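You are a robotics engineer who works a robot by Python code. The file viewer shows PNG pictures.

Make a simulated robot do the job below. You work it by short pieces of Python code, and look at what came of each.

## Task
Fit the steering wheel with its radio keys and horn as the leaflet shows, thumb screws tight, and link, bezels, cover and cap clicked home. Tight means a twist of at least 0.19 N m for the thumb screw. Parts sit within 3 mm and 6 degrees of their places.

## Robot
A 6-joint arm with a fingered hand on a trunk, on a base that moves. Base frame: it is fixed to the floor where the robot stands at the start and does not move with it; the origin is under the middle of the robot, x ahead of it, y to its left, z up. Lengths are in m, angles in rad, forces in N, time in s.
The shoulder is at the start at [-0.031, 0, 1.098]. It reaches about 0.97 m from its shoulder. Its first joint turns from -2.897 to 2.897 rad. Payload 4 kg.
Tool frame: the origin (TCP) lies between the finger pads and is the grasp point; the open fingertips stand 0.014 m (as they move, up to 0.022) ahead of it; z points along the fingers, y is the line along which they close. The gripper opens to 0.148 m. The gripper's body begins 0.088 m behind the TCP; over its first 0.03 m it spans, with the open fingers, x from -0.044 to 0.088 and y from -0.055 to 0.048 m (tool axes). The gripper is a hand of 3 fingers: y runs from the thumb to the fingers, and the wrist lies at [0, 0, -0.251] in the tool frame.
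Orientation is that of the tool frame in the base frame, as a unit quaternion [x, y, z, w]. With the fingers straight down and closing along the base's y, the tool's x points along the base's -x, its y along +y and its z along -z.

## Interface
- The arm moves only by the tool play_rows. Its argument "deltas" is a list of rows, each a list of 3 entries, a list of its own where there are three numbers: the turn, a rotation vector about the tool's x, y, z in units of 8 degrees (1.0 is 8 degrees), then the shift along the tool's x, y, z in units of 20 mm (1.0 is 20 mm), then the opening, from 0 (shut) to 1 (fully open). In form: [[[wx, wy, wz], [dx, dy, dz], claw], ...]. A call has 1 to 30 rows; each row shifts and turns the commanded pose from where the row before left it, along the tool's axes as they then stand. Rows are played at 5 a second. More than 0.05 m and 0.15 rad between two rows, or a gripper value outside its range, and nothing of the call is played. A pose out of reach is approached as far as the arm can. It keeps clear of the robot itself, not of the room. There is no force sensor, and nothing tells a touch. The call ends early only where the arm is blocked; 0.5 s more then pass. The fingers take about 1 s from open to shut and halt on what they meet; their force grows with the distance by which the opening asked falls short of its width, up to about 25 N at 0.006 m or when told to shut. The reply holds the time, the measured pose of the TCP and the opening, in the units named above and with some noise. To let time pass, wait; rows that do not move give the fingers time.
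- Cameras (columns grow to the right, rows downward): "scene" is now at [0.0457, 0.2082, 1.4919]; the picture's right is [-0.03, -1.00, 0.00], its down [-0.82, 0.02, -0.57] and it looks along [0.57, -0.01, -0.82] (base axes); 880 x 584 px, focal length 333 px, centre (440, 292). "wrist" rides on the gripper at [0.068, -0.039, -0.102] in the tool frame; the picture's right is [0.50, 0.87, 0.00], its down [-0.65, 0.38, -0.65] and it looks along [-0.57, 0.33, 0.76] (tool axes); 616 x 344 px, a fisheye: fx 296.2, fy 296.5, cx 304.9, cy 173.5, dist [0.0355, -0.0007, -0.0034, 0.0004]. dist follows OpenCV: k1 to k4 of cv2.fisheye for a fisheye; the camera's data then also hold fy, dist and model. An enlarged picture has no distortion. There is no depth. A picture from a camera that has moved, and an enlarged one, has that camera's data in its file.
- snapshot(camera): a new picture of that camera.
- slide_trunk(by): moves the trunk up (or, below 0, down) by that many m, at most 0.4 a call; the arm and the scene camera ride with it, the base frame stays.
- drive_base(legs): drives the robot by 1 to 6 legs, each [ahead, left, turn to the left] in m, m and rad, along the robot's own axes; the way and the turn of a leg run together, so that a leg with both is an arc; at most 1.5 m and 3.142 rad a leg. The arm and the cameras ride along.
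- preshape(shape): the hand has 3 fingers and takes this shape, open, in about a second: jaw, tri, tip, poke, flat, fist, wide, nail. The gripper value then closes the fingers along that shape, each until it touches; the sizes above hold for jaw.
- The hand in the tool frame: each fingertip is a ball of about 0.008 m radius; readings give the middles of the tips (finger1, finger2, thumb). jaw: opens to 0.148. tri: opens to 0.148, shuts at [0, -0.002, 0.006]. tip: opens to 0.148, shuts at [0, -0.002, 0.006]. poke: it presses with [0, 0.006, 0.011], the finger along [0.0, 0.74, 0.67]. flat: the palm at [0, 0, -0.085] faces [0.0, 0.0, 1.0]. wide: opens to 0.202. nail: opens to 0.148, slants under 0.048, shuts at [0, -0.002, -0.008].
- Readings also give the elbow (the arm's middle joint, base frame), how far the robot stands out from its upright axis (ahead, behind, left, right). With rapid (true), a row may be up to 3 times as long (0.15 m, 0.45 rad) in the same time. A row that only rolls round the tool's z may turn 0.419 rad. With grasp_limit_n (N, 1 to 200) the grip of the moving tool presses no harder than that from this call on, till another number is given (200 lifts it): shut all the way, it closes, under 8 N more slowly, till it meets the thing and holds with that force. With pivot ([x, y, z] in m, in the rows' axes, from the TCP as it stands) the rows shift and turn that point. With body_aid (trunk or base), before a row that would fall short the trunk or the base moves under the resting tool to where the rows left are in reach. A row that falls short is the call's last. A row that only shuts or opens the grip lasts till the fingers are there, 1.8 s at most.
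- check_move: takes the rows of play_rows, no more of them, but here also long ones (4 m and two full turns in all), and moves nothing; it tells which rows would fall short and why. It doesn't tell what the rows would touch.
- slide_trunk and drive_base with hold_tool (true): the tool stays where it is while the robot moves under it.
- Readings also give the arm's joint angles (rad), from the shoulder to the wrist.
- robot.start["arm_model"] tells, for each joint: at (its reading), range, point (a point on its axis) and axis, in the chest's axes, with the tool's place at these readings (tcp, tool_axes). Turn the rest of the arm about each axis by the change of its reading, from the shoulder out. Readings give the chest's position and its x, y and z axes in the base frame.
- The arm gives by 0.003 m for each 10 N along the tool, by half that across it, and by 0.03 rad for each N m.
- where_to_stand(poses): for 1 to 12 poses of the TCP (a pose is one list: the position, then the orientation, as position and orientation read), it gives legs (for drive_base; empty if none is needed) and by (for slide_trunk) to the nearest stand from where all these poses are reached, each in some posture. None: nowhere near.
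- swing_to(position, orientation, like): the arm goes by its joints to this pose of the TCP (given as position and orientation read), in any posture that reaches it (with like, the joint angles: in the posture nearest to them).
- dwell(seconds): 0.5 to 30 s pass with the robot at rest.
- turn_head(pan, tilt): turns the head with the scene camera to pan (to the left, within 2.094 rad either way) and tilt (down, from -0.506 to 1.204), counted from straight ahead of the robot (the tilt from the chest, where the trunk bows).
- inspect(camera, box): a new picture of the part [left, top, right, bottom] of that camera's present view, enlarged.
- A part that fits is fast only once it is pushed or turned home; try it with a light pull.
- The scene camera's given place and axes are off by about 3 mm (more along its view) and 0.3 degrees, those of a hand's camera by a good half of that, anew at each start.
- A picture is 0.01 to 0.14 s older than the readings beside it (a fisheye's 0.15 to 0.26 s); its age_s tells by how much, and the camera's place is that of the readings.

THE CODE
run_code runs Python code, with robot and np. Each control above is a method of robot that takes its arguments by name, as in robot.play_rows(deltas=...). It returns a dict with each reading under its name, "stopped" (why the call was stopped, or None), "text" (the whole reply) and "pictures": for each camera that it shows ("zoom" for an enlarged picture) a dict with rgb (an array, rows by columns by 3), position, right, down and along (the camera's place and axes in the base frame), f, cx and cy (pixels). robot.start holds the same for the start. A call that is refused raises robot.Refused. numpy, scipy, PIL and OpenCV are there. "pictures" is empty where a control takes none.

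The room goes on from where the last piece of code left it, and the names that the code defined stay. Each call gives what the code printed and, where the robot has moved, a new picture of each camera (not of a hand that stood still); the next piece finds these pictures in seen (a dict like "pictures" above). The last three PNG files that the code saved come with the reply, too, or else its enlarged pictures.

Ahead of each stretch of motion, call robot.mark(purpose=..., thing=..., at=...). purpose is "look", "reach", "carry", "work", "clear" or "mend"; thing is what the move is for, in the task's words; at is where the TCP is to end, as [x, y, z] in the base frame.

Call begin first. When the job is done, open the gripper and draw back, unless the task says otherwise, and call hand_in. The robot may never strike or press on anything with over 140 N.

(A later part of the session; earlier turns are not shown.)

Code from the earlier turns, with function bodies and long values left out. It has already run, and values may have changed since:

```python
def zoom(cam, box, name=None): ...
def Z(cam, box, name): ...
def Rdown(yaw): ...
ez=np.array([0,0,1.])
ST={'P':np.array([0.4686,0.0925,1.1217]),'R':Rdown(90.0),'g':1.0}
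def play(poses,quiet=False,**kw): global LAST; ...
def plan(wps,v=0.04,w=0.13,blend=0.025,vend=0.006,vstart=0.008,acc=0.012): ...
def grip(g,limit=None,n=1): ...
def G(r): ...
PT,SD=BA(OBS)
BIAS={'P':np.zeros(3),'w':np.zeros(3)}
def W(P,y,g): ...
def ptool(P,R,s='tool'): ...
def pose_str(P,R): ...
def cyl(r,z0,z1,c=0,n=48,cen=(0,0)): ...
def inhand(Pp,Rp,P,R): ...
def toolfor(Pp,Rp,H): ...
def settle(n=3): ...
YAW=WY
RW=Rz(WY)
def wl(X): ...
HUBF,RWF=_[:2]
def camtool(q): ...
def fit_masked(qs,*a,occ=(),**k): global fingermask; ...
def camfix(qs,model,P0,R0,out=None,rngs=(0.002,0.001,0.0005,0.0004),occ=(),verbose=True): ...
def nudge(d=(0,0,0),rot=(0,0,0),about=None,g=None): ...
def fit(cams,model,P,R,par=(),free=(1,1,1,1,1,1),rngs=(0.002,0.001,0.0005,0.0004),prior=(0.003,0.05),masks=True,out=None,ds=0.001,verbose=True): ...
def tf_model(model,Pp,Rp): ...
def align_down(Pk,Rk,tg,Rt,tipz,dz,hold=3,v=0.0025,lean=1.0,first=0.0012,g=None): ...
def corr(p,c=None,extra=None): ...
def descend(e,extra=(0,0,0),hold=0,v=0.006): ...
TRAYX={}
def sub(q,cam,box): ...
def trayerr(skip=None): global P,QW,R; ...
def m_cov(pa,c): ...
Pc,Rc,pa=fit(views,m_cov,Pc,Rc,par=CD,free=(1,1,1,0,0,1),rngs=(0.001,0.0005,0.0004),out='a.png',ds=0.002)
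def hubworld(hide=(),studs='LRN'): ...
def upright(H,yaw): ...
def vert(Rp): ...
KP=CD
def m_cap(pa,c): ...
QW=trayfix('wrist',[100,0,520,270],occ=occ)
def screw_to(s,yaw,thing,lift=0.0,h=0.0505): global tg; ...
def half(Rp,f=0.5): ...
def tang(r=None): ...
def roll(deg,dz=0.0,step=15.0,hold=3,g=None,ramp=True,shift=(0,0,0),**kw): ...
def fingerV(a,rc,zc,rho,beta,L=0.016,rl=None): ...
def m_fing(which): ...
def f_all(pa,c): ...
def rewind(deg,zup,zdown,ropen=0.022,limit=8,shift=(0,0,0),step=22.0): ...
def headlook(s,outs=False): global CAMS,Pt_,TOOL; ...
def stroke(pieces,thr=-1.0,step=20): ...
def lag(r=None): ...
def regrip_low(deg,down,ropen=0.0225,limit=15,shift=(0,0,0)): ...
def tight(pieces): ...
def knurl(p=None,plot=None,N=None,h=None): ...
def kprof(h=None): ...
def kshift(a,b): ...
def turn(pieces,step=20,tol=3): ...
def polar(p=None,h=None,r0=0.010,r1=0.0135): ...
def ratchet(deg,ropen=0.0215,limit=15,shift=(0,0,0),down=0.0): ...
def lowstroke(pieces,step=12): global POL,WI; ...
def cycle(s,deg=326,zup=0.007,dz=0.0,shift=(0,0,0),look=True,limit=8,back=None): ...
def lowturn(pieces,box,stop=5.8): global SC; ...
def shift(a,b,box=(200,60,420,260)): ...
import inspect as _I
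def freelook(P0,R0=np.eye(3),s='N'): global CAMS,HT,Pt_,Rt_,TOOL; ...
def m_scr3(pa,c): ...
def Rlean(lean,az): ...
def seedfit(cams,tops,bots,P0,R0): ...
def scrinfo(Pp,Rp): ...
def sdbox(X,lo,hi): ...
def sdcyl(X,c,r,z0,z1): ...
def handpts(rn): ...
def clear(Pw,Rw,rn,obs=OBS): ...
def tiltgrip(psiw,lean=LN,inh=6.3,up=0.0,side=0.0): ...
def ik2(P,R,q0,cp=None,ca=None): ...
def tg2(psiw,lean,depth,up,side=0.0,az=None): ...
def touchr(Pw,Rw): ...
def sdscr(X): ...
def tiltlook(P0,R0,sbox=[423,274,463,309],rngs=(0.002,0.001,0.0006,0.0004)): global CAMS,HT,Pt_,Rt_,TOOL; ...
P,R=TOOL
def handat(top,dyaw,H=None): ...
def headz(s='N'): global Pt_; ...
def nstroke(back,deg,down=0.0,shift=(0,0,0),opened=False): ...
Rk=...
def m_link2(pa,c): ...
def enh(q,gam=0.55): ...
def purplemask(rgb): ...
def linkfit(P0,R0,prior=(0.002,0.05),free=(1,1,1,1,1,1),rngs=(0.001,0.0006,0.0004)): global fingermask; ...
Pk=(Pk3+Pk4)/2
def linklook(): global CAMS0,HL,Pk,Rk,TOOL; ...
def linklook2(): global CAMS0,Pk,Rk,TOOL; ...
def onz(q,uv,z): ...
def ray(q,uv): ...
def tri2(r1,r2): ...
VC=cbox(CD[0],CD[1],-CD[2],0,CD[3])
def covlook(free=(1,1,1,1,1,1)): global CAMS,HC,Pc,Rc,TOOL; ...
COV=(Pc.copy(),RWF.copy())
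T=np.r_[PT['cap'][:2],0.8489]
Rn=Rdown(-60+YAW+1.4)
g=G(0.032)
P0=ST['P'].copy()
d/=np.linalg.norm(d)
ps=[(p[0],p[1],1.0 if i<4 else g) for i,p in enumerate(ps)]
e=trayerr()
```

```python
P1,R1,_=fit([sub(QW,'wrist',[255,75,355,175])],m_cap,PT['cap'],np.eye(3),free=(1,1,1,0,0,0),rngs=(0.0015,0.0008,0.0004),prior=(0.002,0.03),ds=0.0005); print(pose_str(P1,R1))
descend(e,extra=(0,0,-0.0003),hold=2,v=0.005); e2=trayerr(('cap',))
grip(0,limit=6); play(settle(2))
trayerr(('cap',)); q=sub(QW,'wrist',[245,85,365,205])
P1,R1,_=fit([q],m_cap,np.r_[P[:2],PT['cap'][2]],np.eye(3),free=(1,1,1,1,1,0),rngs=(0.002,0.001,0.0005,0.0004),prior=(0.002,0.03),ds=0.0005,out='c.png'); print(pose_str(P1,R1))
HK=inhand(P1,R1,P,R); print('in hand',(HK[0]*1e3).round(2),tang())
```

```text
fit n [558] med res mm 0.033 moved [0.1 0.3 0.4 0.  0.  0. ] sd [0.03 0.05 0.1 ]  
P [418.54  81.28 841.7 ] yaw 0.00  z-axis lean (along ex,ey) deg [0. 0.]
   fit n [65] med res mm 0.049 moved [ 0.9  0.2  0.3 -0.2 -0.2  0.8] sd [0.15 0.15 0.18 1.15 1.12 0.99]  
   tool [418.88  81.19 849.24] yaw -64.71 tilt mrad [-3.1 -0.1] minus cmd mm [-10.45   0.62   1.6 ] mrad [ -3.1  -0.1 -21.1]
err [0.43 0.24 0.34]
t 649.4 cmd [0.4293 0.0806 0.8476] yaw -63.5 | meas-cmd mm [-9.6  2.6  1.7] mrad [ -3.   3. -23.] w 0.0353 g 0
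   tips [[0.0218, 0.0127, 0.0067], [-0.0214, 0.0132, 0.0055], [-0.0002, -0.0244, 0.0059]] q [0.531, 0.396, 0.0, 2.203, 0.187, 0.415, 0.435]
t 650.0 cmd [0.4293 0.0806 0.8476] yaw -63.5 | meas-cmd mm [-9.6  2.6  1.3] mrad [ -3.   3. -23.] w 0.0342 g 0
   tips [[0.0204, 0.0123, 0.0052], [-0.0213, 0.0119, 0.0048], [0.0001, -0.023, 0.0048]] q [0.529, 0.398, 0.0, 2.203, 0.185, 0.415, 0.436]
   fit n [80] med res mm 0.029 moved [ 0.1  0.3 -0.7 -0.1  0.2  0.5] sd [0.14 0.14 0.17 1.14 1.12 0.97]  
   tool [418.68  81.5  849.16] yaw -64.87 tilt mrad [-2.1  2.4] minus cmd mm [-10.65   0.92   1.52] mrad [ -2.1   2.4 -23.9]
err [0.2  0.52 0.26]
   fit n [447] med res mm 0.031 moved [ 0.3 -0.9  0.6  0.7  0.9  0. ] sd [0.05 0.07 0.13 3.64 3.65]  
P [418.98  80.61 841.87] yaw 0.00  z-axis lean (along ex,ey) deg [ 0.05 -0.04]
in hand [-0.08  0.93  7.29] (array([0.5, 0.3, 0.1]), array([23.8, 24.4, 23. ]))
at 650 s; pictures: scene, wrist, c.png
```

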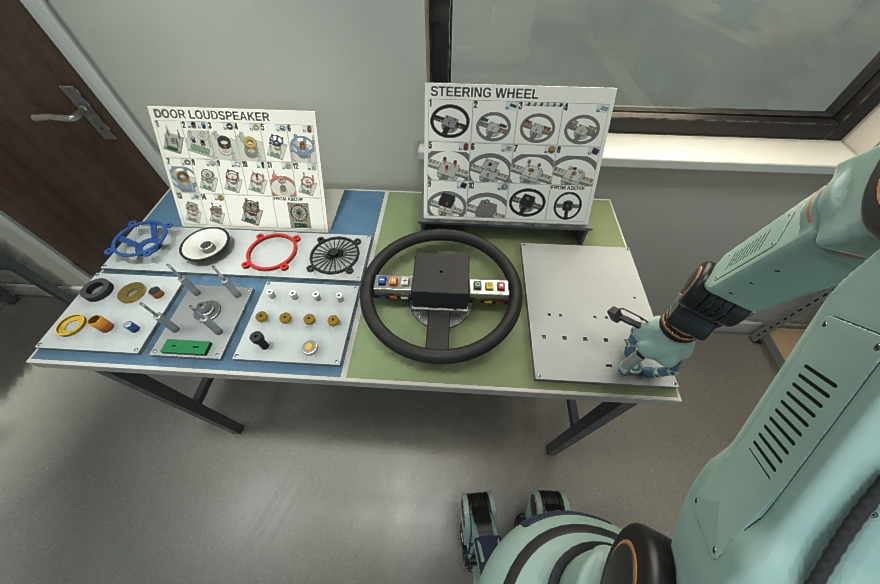

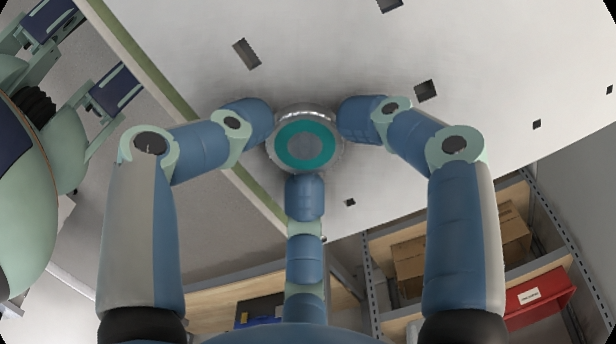

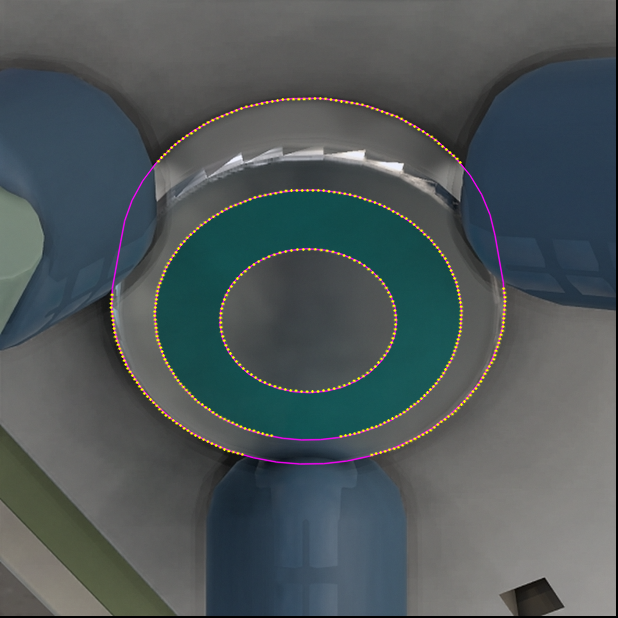

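```python
robot.mark(purpose='carry',thing='cap',at=(COV[0]+ez*0.017).tolist())
play([nudge((0,0,z)) for z in (0.0012,0.003,0.0045,0.0045,0.0045)],quiet=True)
def caphand():
    global HK
    q=corr(zoom('wrist',[245,85,365,205])); P,R=camtool(q)
    P1,R1,_=fit([q],m_cap,P+R@HK[0],R@HK[1],free=(1,1,1,1,1,0),rngs=(0.0015,0.0008,0.0004),prior=(0.002,0.03),ds=0.0005,out='c.png'); HK=inhand(P1,R1,P,R); print('in hand',(HK[0]*1e3).round(2),HK[1][:,2].round(3),tang())
caphand(); del TRAYX['cap']
```

```text
fit n [432] med res mm 0.031 moved [ 0.   0.1  0.5 -0.6 -3.9  0. ] sd [0.05 0.07 0.13 3.75 3.71]  
in hand [-0.04  0.84  6.78] [-0.006 -0.    -1.   ] (array([0.5, 0.3, 0.1]), array([23.8, 24.4, 23. ]))
at 651 s; pictures: scene, wrist, c.png
```

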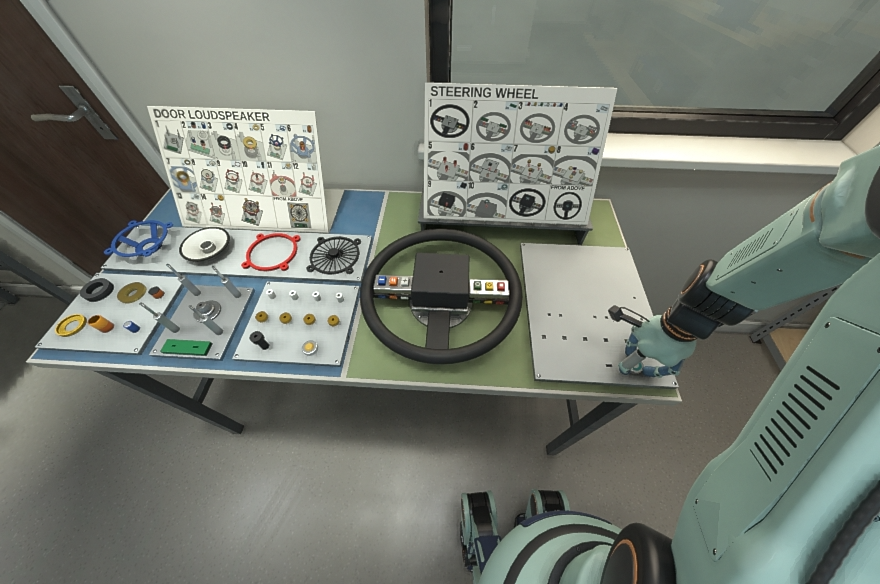

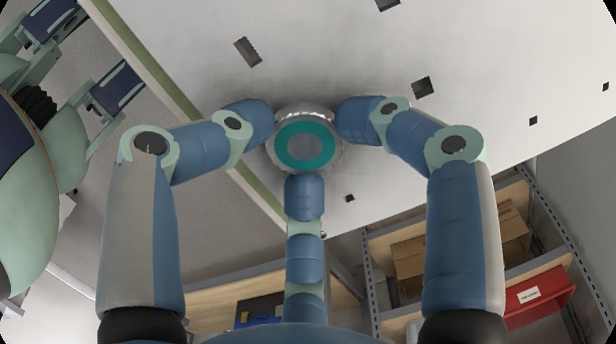

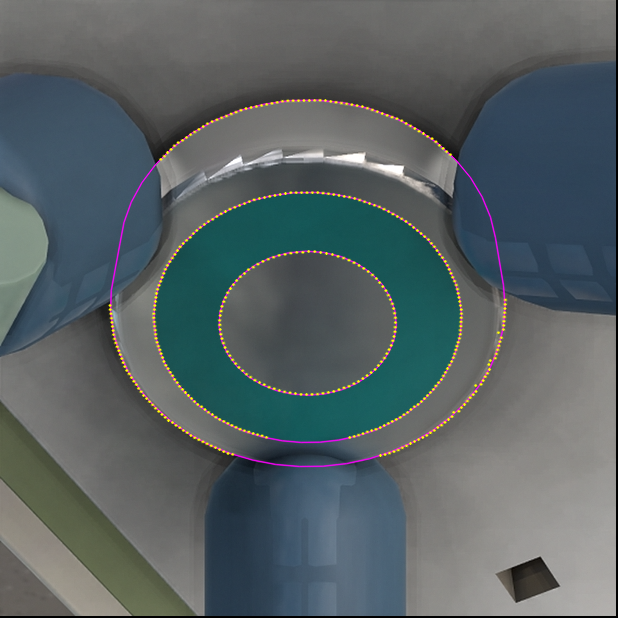

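```python
HOLE=COV[0].copy(); VK=cyl(KP[0],-KP[1],0,0.001)
Rp_=upright(HK,-60+YAW+1.3); Pt,Rt=toolfor(HOLE+ez*(KP[1]+0.016),Rp_,HK); BIAS['P']=np.array([0.0,-0.003,0.0]); BIAS['w']=np.zeros(3)
P0=ST['P'].copy(); d=Pt-P0
ps=plan([nudge((0,0,0.03)),(np.r_[(P0+0.5*d)[:2],0.975],Rt,0),W(np.r_[(Pt-0.01*d)[:2],0.98],Rt,0),W(Pt,Rt,0)],vstart=0.004,blend=0.02,vend=0.003,acc=0.007,v=0.035)
print([(wl(p[0])*1e3).round(0).tolist() for p in ps])
play(ps+[ps[-1]]*3)
def coverworld():
    base=hubworld(hide=[VC@COV[1].T+COV[0]],studs=''); fc=tf_model(m_cov,*COV)
    return lambda pa,c: base(pa,c)+fc(c)
def caplook(P0=None,free=(1,1,1,1,1,0)):
    global CAMS,TOOL,Pk,Rk,HK
    wm=coverworld(); qw=corr(zoom('wrist',[60,0,540,290])); P,R=camtool(qw); Pp,Rp=(P+R@HK[0],R@HK[1]) if P0 is None else P0; occ=[VK@Rp.T+Pp]
    qw,=camfix([qw],wm,HUBF,RWF,occ=occ,out='a.png',rngs=(0.003,0.002,0.001,0.0005,0.0004)); P,R=camtool(qw); ptool(P,R)
    if P0 is None: Pp,Rp=P+R@HK[0],R@HK[1]
    qs,=camfix([corr(zoom('scene',[368,215,513,335]))],wm,HUBF,RWF,occ=[VK@Rp.T+Pp],out='b.png',rngs=(0.0015,0.0008,0.0004))
    CAMS=[sub(qw,'wrist',[245,85,365,205]),sub(qs,'scene',[418,246,462,284])]; TOOL=(P,R)
    Pk,Rk,_=fit_masked(CAMS,m_cap,Pp,Rp,out='c.png',prior=(0.002,0.03),rngs=(0.0015,0.0008,0.0004),free=free,ds=0.0005); HK=inhand(Pk,Rk,P,R)
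    print(pose_str(Pk,Rk),'top',(wl(Pk)*1e3).round(2),'underside off hole',(RW.T@(Pk+Rk@[0,0,-KP[1]]-HOLE)*1e3).round(2),'in hand',(HK[0]*1e3).round(2),'TCP',(wl(P)*1e3).round(2))
caplook()
```

```text
[[-136.0, -406.0, -17.0], [-136.0, -406.0, -6.0], [-134.0, -401.0, 9.0], [-128.0, -382.0, 20.0], [-118.0, -354.0, 33.0], [-108.0, -323.0, 47.0], [-98.0, -293.0, 60.0], [-88.0, -263.0, 74.0], [-78.0, -232.0, 88.0], [-67.0, -201.0, 100.0], [-57.0, -169.0, 103.0], [-46.0, -135.0, 103.0], [-35.0, -102.0, 104.0], [-24.0, -69.0, 105.0], [-15.0, -40.0, 106.0], [-7.0, -17.0, 106.0], [-2.0, -2.0, 105.0], [-1.0, 3.0, 98.0], [-0.0, 4.0, 95.0]]
t 655.7 cmd [0.5991 0.4771 0.9681] yaw -63.6 | meas-cmd mm [-1.1 -1.7 -0.3] mrad [ -0.  -4. -21.] w 0.034 g 0.0
   tips [[0.0204, 0.0123, 0.0052], [-0.0213, 0.0119, 0.0048], [0.0001, -0.023, 0.0048]] q [-0.375, 0.476, 0.0, 1.548, -0.07, 0.979, 1.543]
   fit n [743] med res mm 0.118 moved [-0.4  0.2 -0.9 -1.6 -3.6 -0.5] sd [0.06 0.06 0.04 0.28 0.27 0.3 ]  
   tool [597.93 474.61 967.31] yaw -64.76 tilt mrad [-0.5  6.4] minus cmd mm [-1.2  -2.48 -0.78] mrad [  1.7   1.  -20.3]
   fit n [984] med res mm 0.120 moved [-0.1  0.7 -0.  -0.5 -0.3  0.2] sd [0.19 0.21 0.18 0.26 0.32 0.27]  
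   fit n [430, 430] med res mm 0.072 moved [ 0.  -0.3 -0.6  5.1 23.8  0. ] sd [0.02 0.02 0.02 3.   2.22]  
P [598.24 473.54 959.91] yaw 0.11  z-axis lean (along ex,ey) deg [ 1.45 -0.27] top [-0.92  0.01 86.62] underside off hole [-1.45  0.17 14.61] in hand [-0.13  1.12  7.39] TCP [-1.32  1.05 94.02]
at 656 s; pictures: scene, wrist, a.png, b.png, c.png
```

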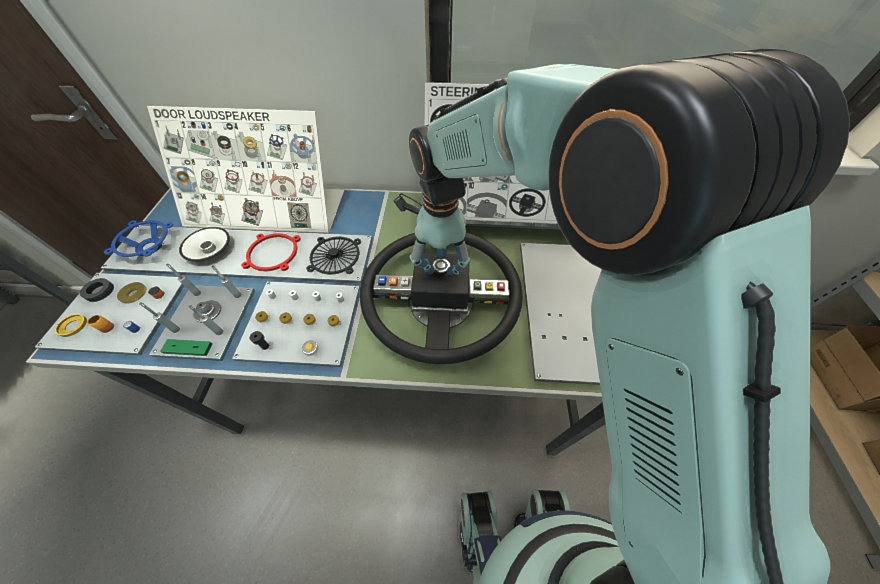

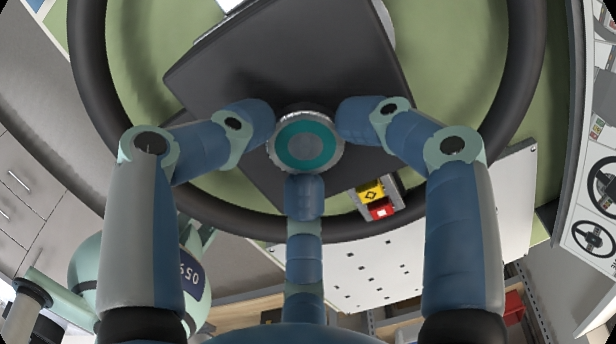

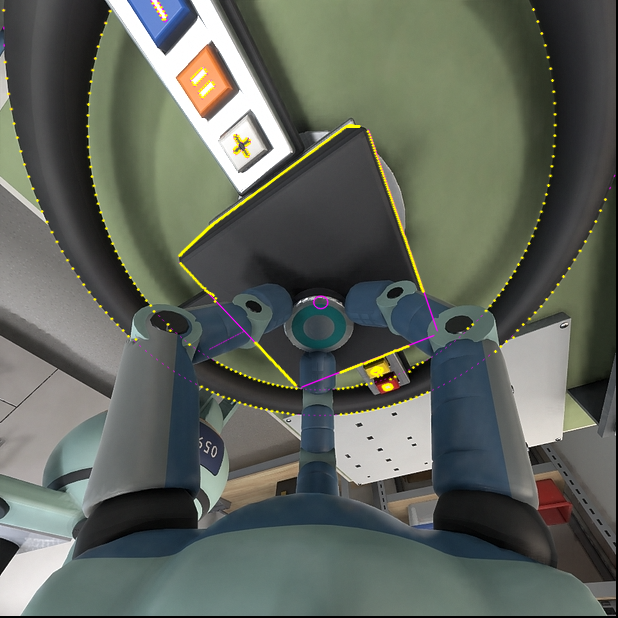

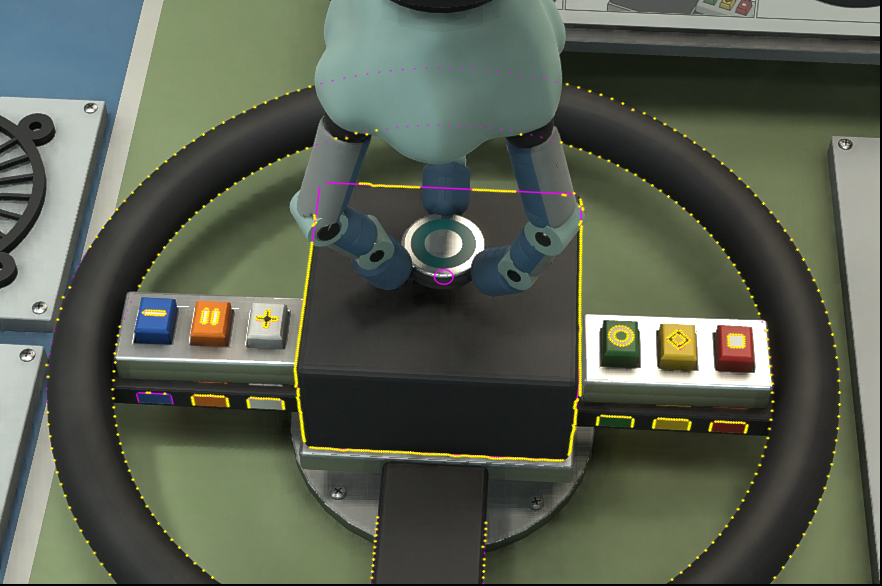

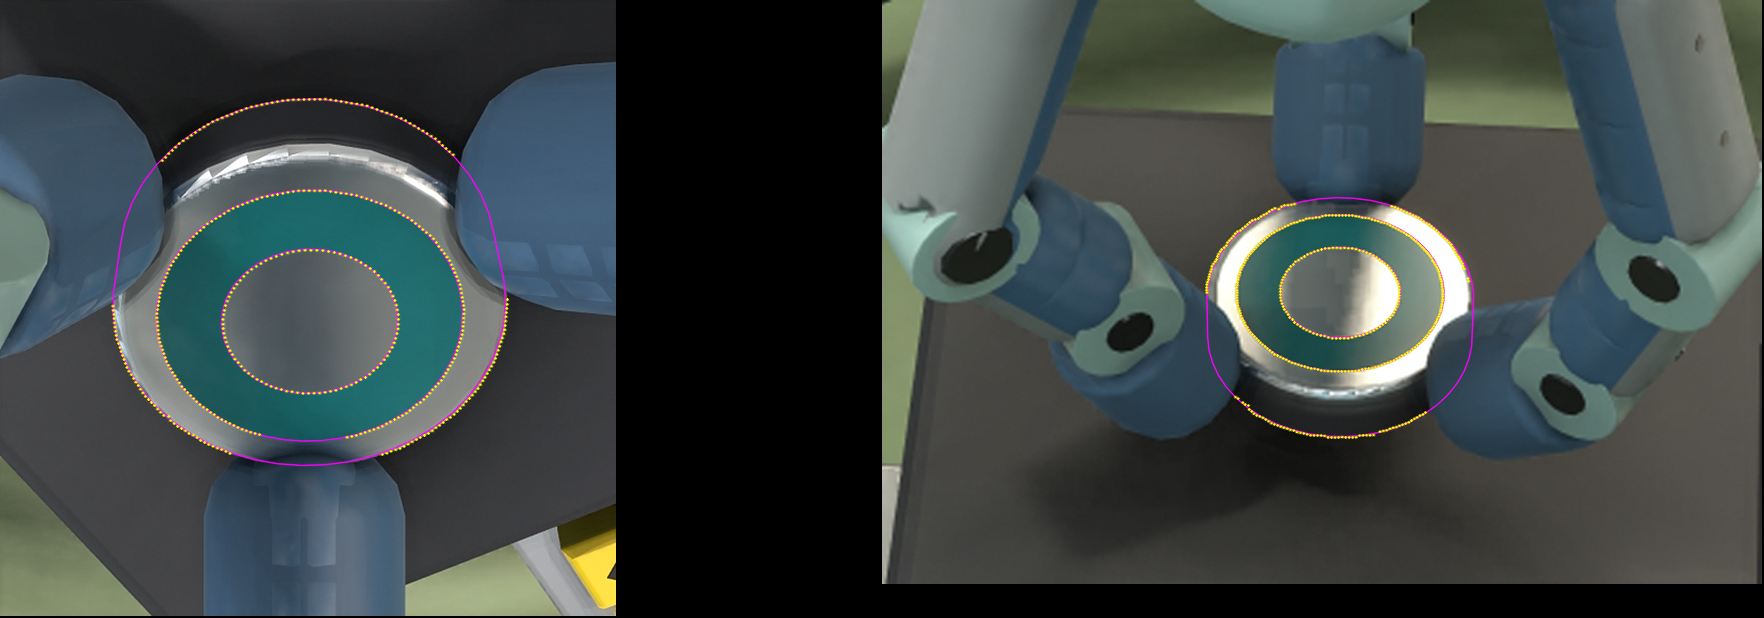

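```python
align_down(Pk,Rk,HOLE,vert(Rk),-0.0165,0.0058,lean=0.6,first=0.002)
caplook()
```

```text
t 657.0 cmd [0.6004 0.4769 0.9623] yaw -63.6 | meas-cmd mm [-0.5 -2.3 -2.1] mrad [ -1.  -3. -19.] w 0.0341 g 0.0
   tips [[0.0204, 0.0123, 0.0052], [-0.0199, 0.012, 0.0053], [0.0001, -0.023, 0.0048]] q [-0.377, 0.478, 0.0, 1.56, -0.084, 0.953, 1.553]
   fit n [741] med res mm 0.122 moved [-0.3  0.6 -0.1 -2.6 -5.5 -0.8] sd [0.05 0.06 0.04 0.3  0.26 0.33]  
   tool [599.48 473.58 961.89] yaw -64.83 tilt mrad [-4.6 -6.4] minus cmd mm [-0.87 -3.28 -0.4 ] mrad [  2.1   2.9 -21.5]
   fit n [985] med res mm 0.124 moved [-0.1  0.7 -0.1 -0.5 -0.3  0.3] sd [0.19 0.21 0.18 0.26 0.32 0.28]  
   fit n [429, 428] med res mm 0.115 moved [ -0.1   0.2   0.1  -2.3 -19.1   0. ] sd [0.02 0.02 0.03 3.65 2.37]  
P [599.77 472.64 954.59] yaw 0.04  z-axis lean (along ex,ey) deg [-0.4  -0.07] top [ 0.69 -0.77 81.3 ] underside off hole [ 0.47 -0.63  9.28] in hand [-0.17  0.92  7.31] TCP [ 0.32  0.15 88.6 ]
at 657 s; pictures: scene, wrist, a.png, b.png, c.png
```

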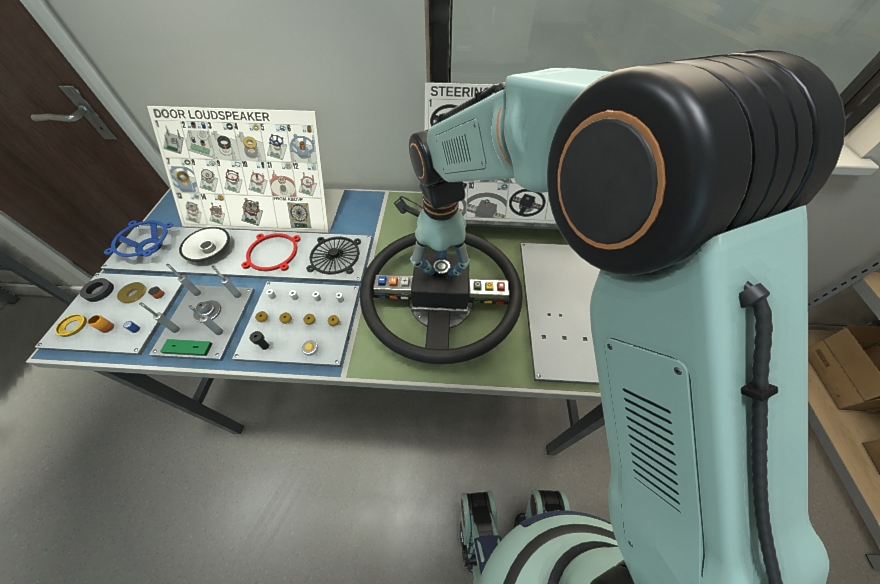

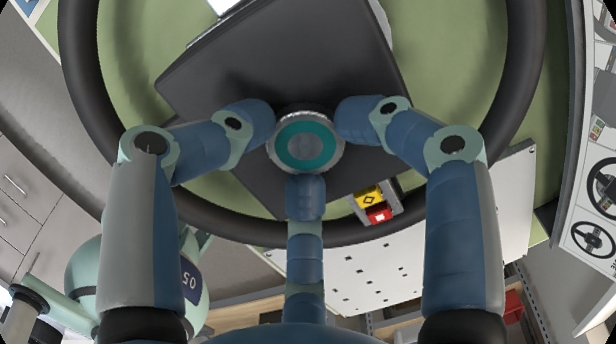

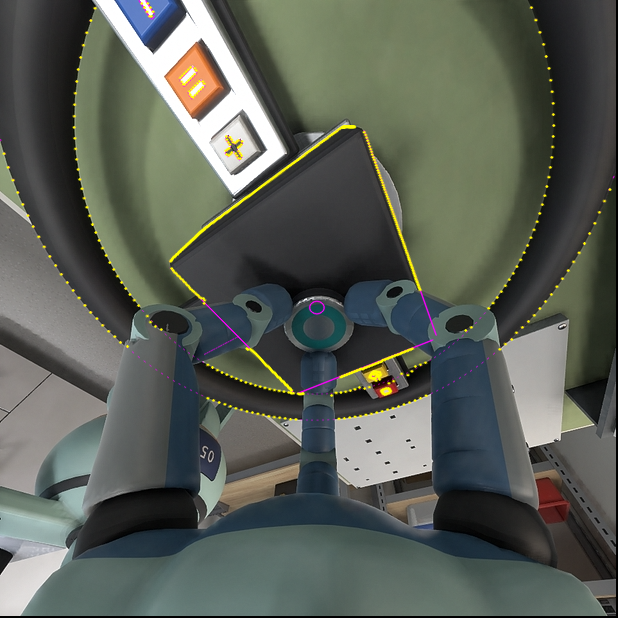

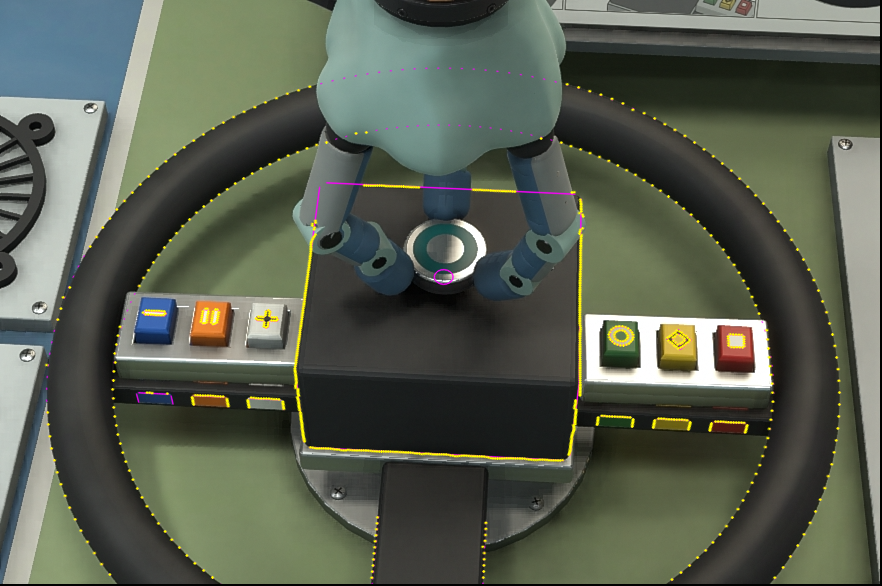

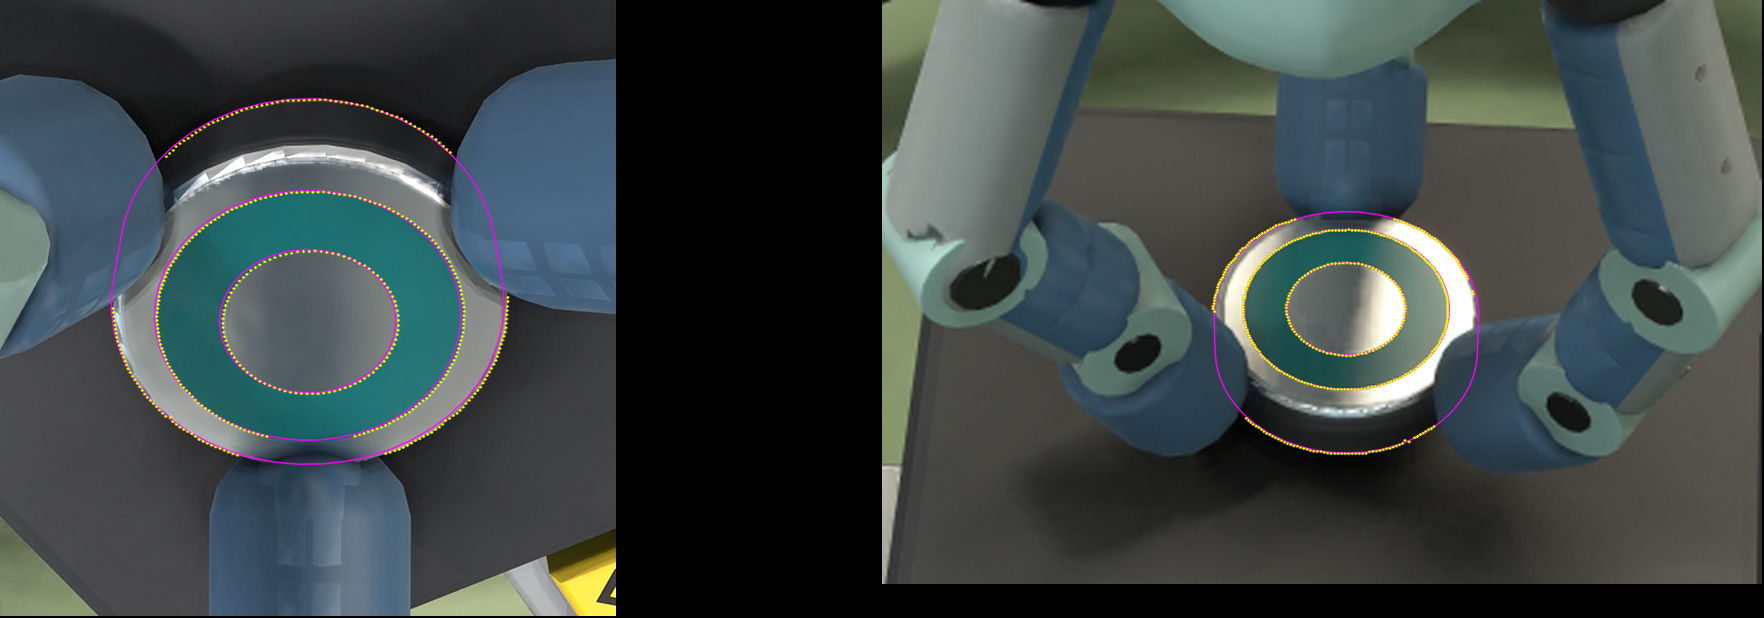

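```python
print(ST, HK, KP, HOLE)
caplook()
```

```text
{'P': array([0.6004, 0.4769, 0.9623]), 'R': array([[ 0.8957,  0.4446,  0.0095],
       [ 0.4446, -0.8957, -0.0065],
       [ 0.0056,  0.01  , -0.9999]]), 'g': np.float64(0.0)} (array([-0.0002,  0.0009,  0.0073]), array([[ 0.9053,  0.4247, -0.0028],
       [ 0.4247, -0.9053,  0.0043],
       [-0.0007, -0.0051, -1.    ]])) (np.float64(0.017957311916312016), np.float64(0.009742255889347698), np.float64(0.013942088582308611), np.float64(0.008047393331151544)) [0.5994 0.4733 0.9356]
   fit n [741] med res mm 0.122 moved [-0.3  0.6 -0.1 -2.6 -5.5 -0.8] sd [0.05 0.06 0.04 0.3  0.26 0.33]  
   tool [599.48 473.58 961.89] yaw -64.83 tilt mrad [-4.6 -6.4] minus cmd mm [-0.87 -3.28 -0.4 ] mrad [  2.    3.  -21.5]
   fit n [990] med res mm 0.127 moved [-0.1  0.7 -0.1 -0.5 -0.3  0.1] sd [0.19 0.22 0.18 0.26 0.32 0.27]  
   fit n [430, 430] med res mm 0.115 moved [-0.   0.  -0.  -0.1  0.   0. ] sd [0.02 0.02 0.03 3.66 2.35]  
P [599.76 472.65 954.58] yaw 0.04  z-axis lean (along ex,ey) deg [-0.4  -0.06] top [ 0.68 -0.76 81.28] underside off hole [ 0.46 -0.63  9.27] in hand [-0.17  0.91  7.32] TCP [ 0.32  0.15 88.6 ]
at 657 s; pictures: a.png, b.png, c.png
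```

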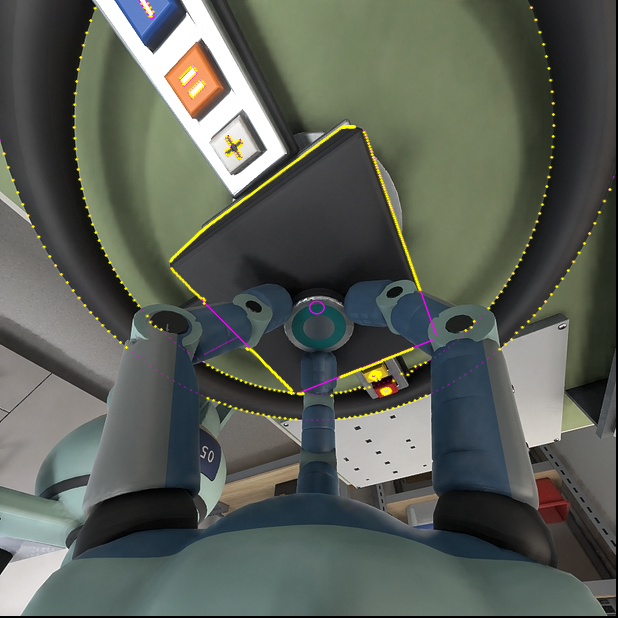

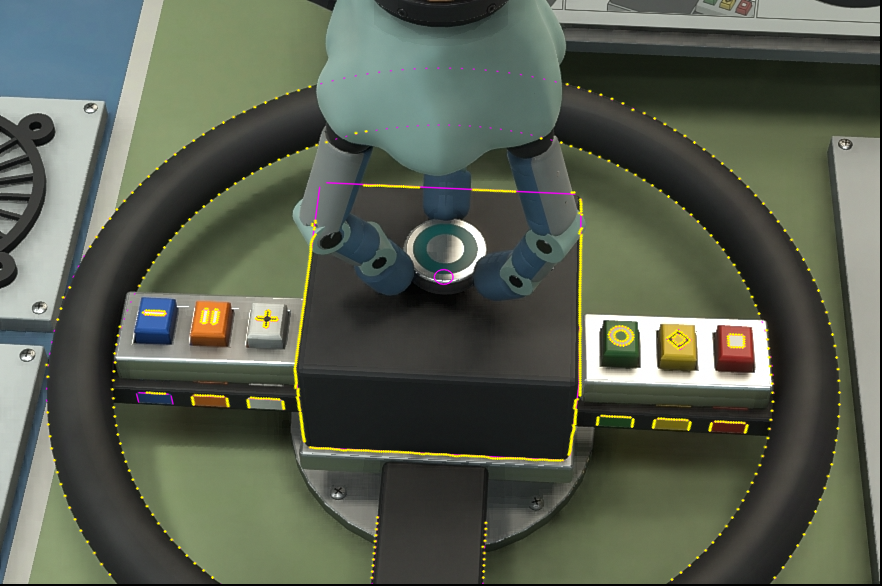

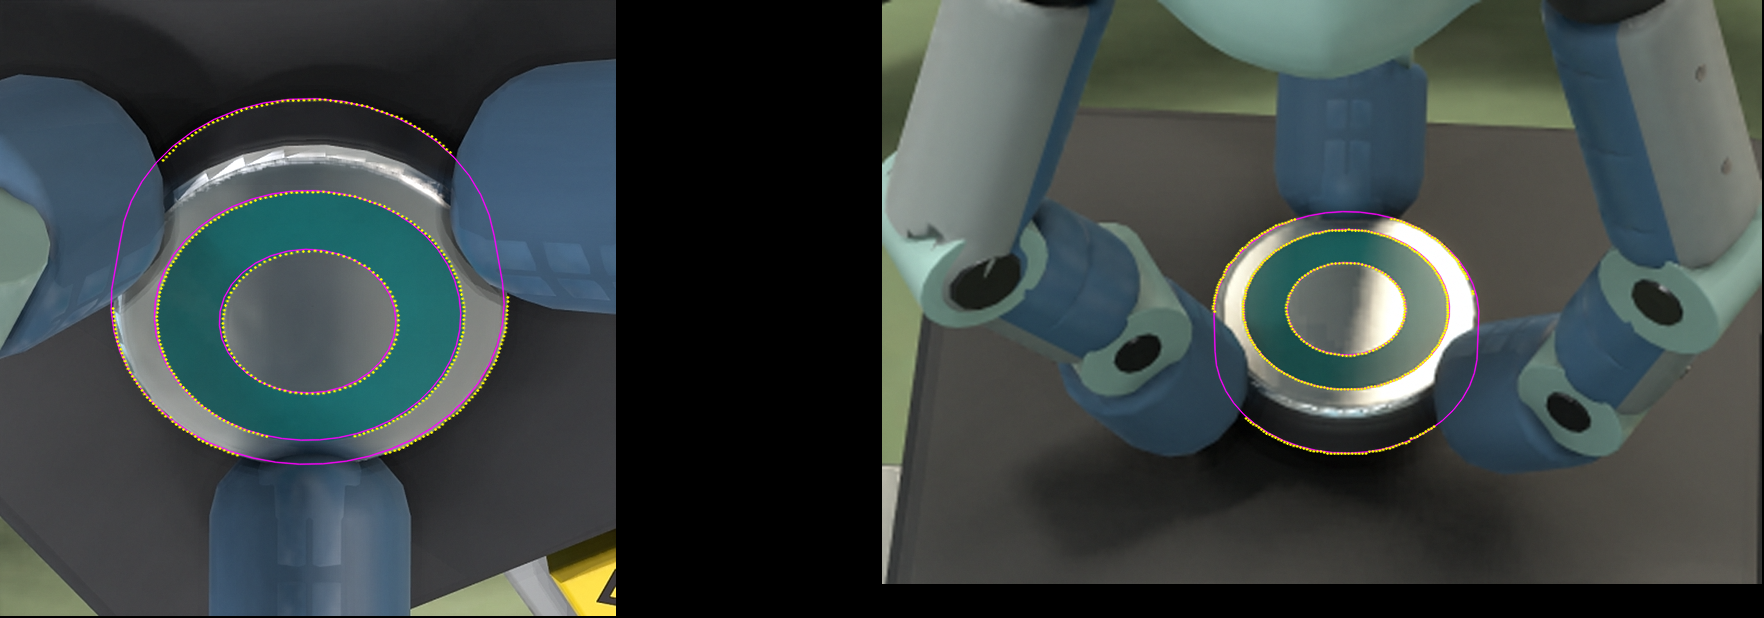

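```python
robot.mark(purpose='carry',thing='cap',at=list(map(float,ST['P']-ez*0.009)))
P0=ST['P'].copy();R0=ST['R'].copy()
d=RW@np.array([-0.00045,0.0006,0])
poses=[(P0+d-ez*0.0005,R0,0.0),(P0+d-ez*0.0015,R0,0.0),(P0+d-ez*0.0025,R0,0.0),(P0+d-ez*0.0035,R0,0.0),(P0+d-ez*0.0045,R0,0.0),(P0+d-ez*0.0055,R0,0.0)]
poses+= [poses[-1]]*2
play(poses)
caplook()
```

```text
t 658.7 cmd [0.6    0.4775 0.9568] yaw -63.6 | meas-cmd mm [ 0.6 -2.3  0. ] mrad [ -1.  -3. -19.] w 0.0341 g 0.0
   tips [[0.0204, 0.0123, 0.0052], [-0.0199, 0.012, 0.0053], [0.0001, -0.023, 0.0048]] q [-0.379, 0.487, 0.0, 1.562, -0.084, 0.944, 1.555]
   fit n [731] med res mm 0.105 moved [-0.5 -0.8  0.2 -2.7 -2.3 -0.3] sd [0.06 0.06 0.04 0.33 0.27 0.29]  
   tool [599.35 474.94 957.15] yaw -64.79 tilt mrad [-5.5 -7.8] minus cmd mm [-0.6  -2.55  0.36] mrad [  1.2   1.5 -20.7]
   fit n [987] med res mm 0.126 moved [-0.2  0.7 -0.1 -0.6 -0.3  0.3] sd [0.19 0.21 0.18 0.26 0.32 0.27]  
   fit n [429, 430] med res mm 0.069 moved [ 0.1 -0.2  0.3  1.7  2.   0. ] sd [0.02 0.02 0.02 3.01 2.29]  
P [599.78 473.78 950.11] yaw 0.08  z-axis lean (along ex,ey) deg [-0.37 -0.1 ] top [ 0.6   0.38 76.82] underside off hole [0.37 0.52 4.8 ] in hand [-0.14  1.17  7.05] TCP [ 0.08  1.49 83.85]
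at 659 s; pictures: scene, wrist, a.png, b.png, c.png
```

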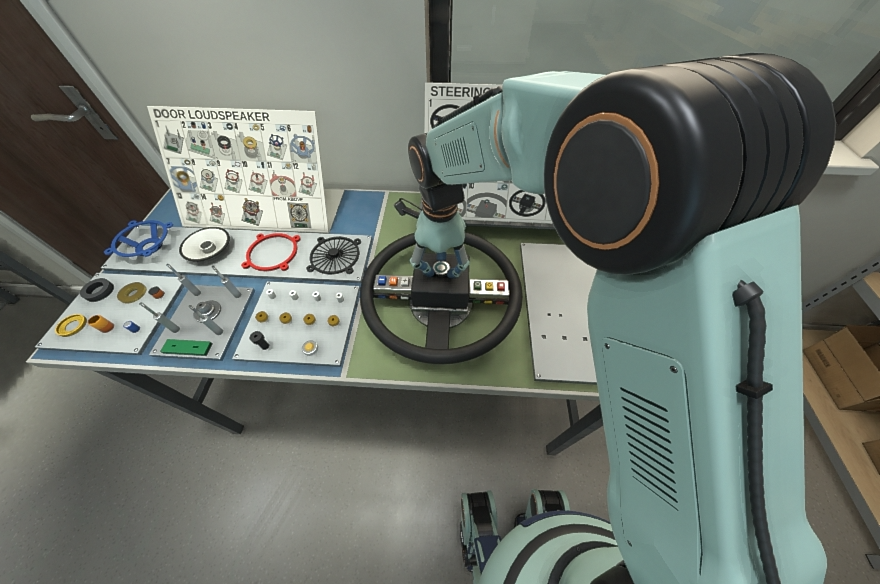

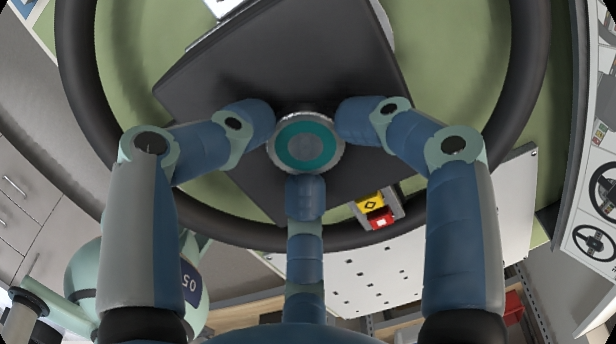

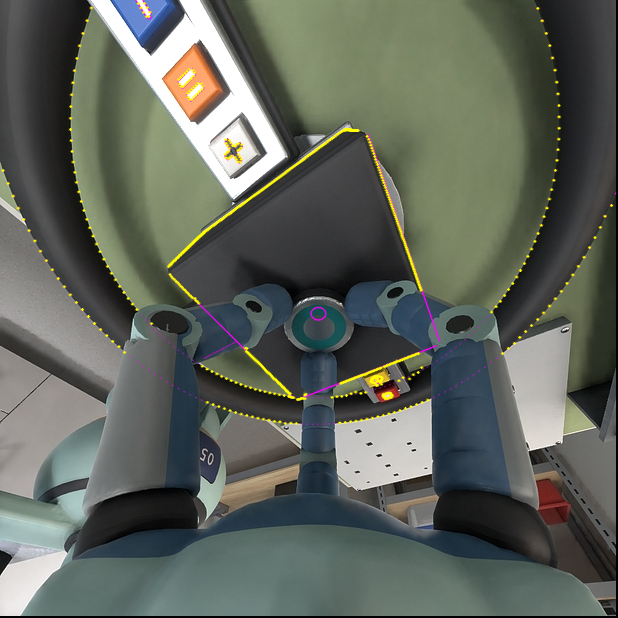

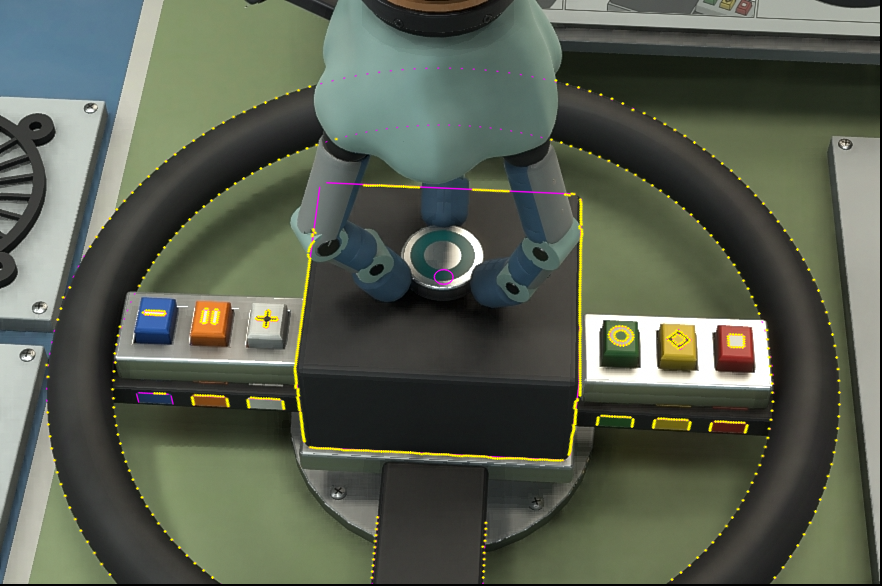

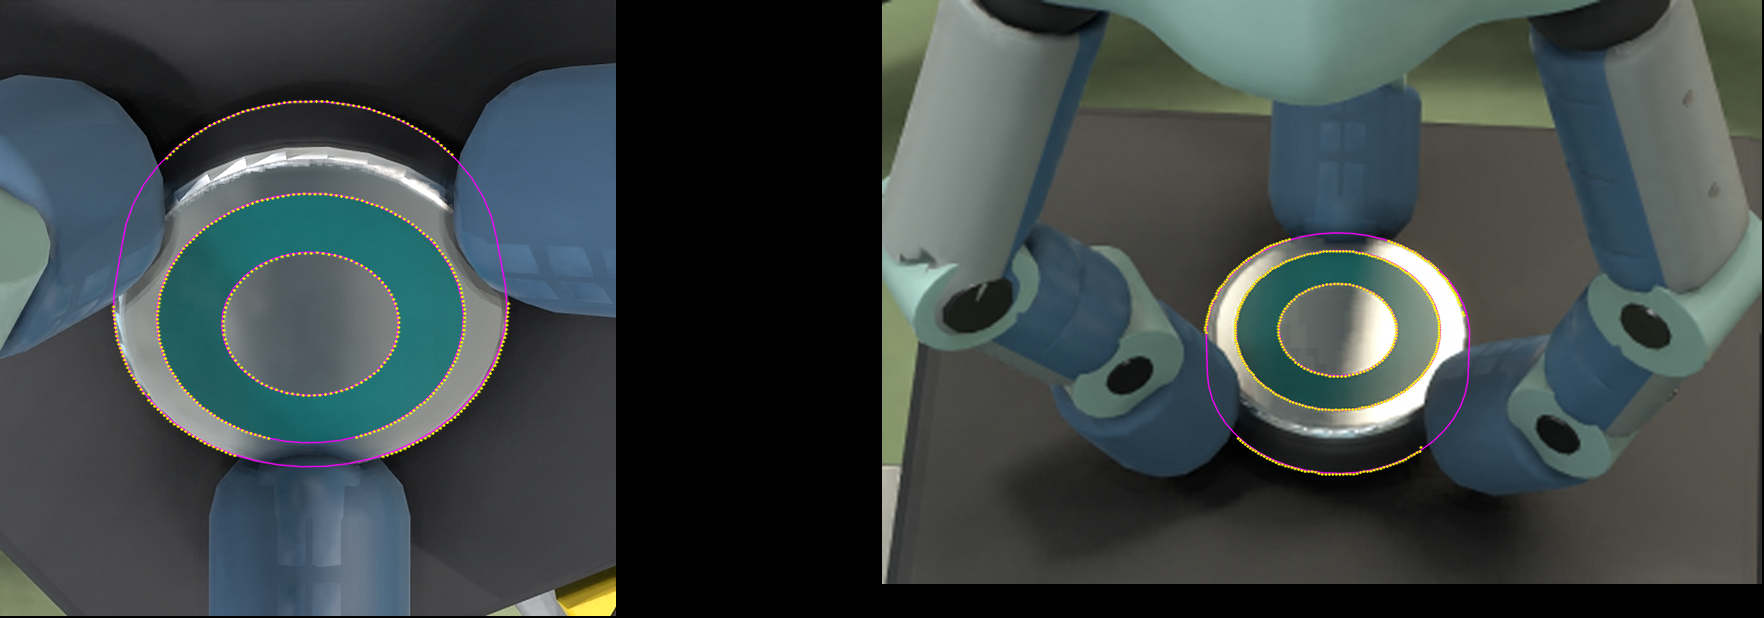

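```python
P0=ST['P'].copy();R0=ST['R'].copy()
d=RW@np.array([-0.00035,-0.0005,0])
poses=[(P0+d,R0,0.0),(P0+d,R0,0.0),(P0+d-ez*0.0005,R0,0.0),(P0+d-ez*0.001,R0,0.0)]
poses+= [poses[-1]]*2
play(poses)
caplook()
```

```text
t 660.0 cmd [0.5996 0.477  0.9558] yaw -63.6 | meas-cmd mm [ 1.  -1.8 -0.5] mrad [ -1.  -3. -19.] w 0.0341 g 0.0
   tips [[0.0204, 0.0123, 0.0052], [-0.0199, 0.012, 0.0053], [0.0001, -0.023, 0.0048]] q [-0.379, 0.487, 0.0, 1.566, -0.086, 0.939, 1.555]
   fit n [721] med res mm 0.127 moved [ 0.7  0.5  0.5 -3.5 -3.8  0.7] sd [0.05 0.06 0.04 0.31 0.26 0.35]  
   tool [599.06 474.34 955.56] yaw -64.83 tilt mrad [-4.6 -6.5] minus cmd mm [-0.51 -2.68 -0.23] mrad [  2.    2.9 -21.5]
   fit n [989] med res mm 0.127 moved [-0.1  0.7 -0.1 -0.5 -0.3  0.2] sd [0.19 0.21 0.18 0.26 0.32 0.27]  
   fit n [429, 427] med res mm 0.120 moved [-0.1  0.1 -0.3  0.5 -2.8  0. ] sd [0.02 0.02 0.03 3.89 2.47]  
P [599.32 473.25 948.19] yaw 0.03  z-axis lean (along ex,ey) deg [-0.45 -0.19] top [ 0.19 -0.19 74.9 ] underside off hole [-0.02 -0.04  2.88] in hand [-0.25  1.05  7.38] TCP [-0.16  0.87 82.27]
at 660 s; pictures: scene, wrist, a.png, b.png, c.png
```

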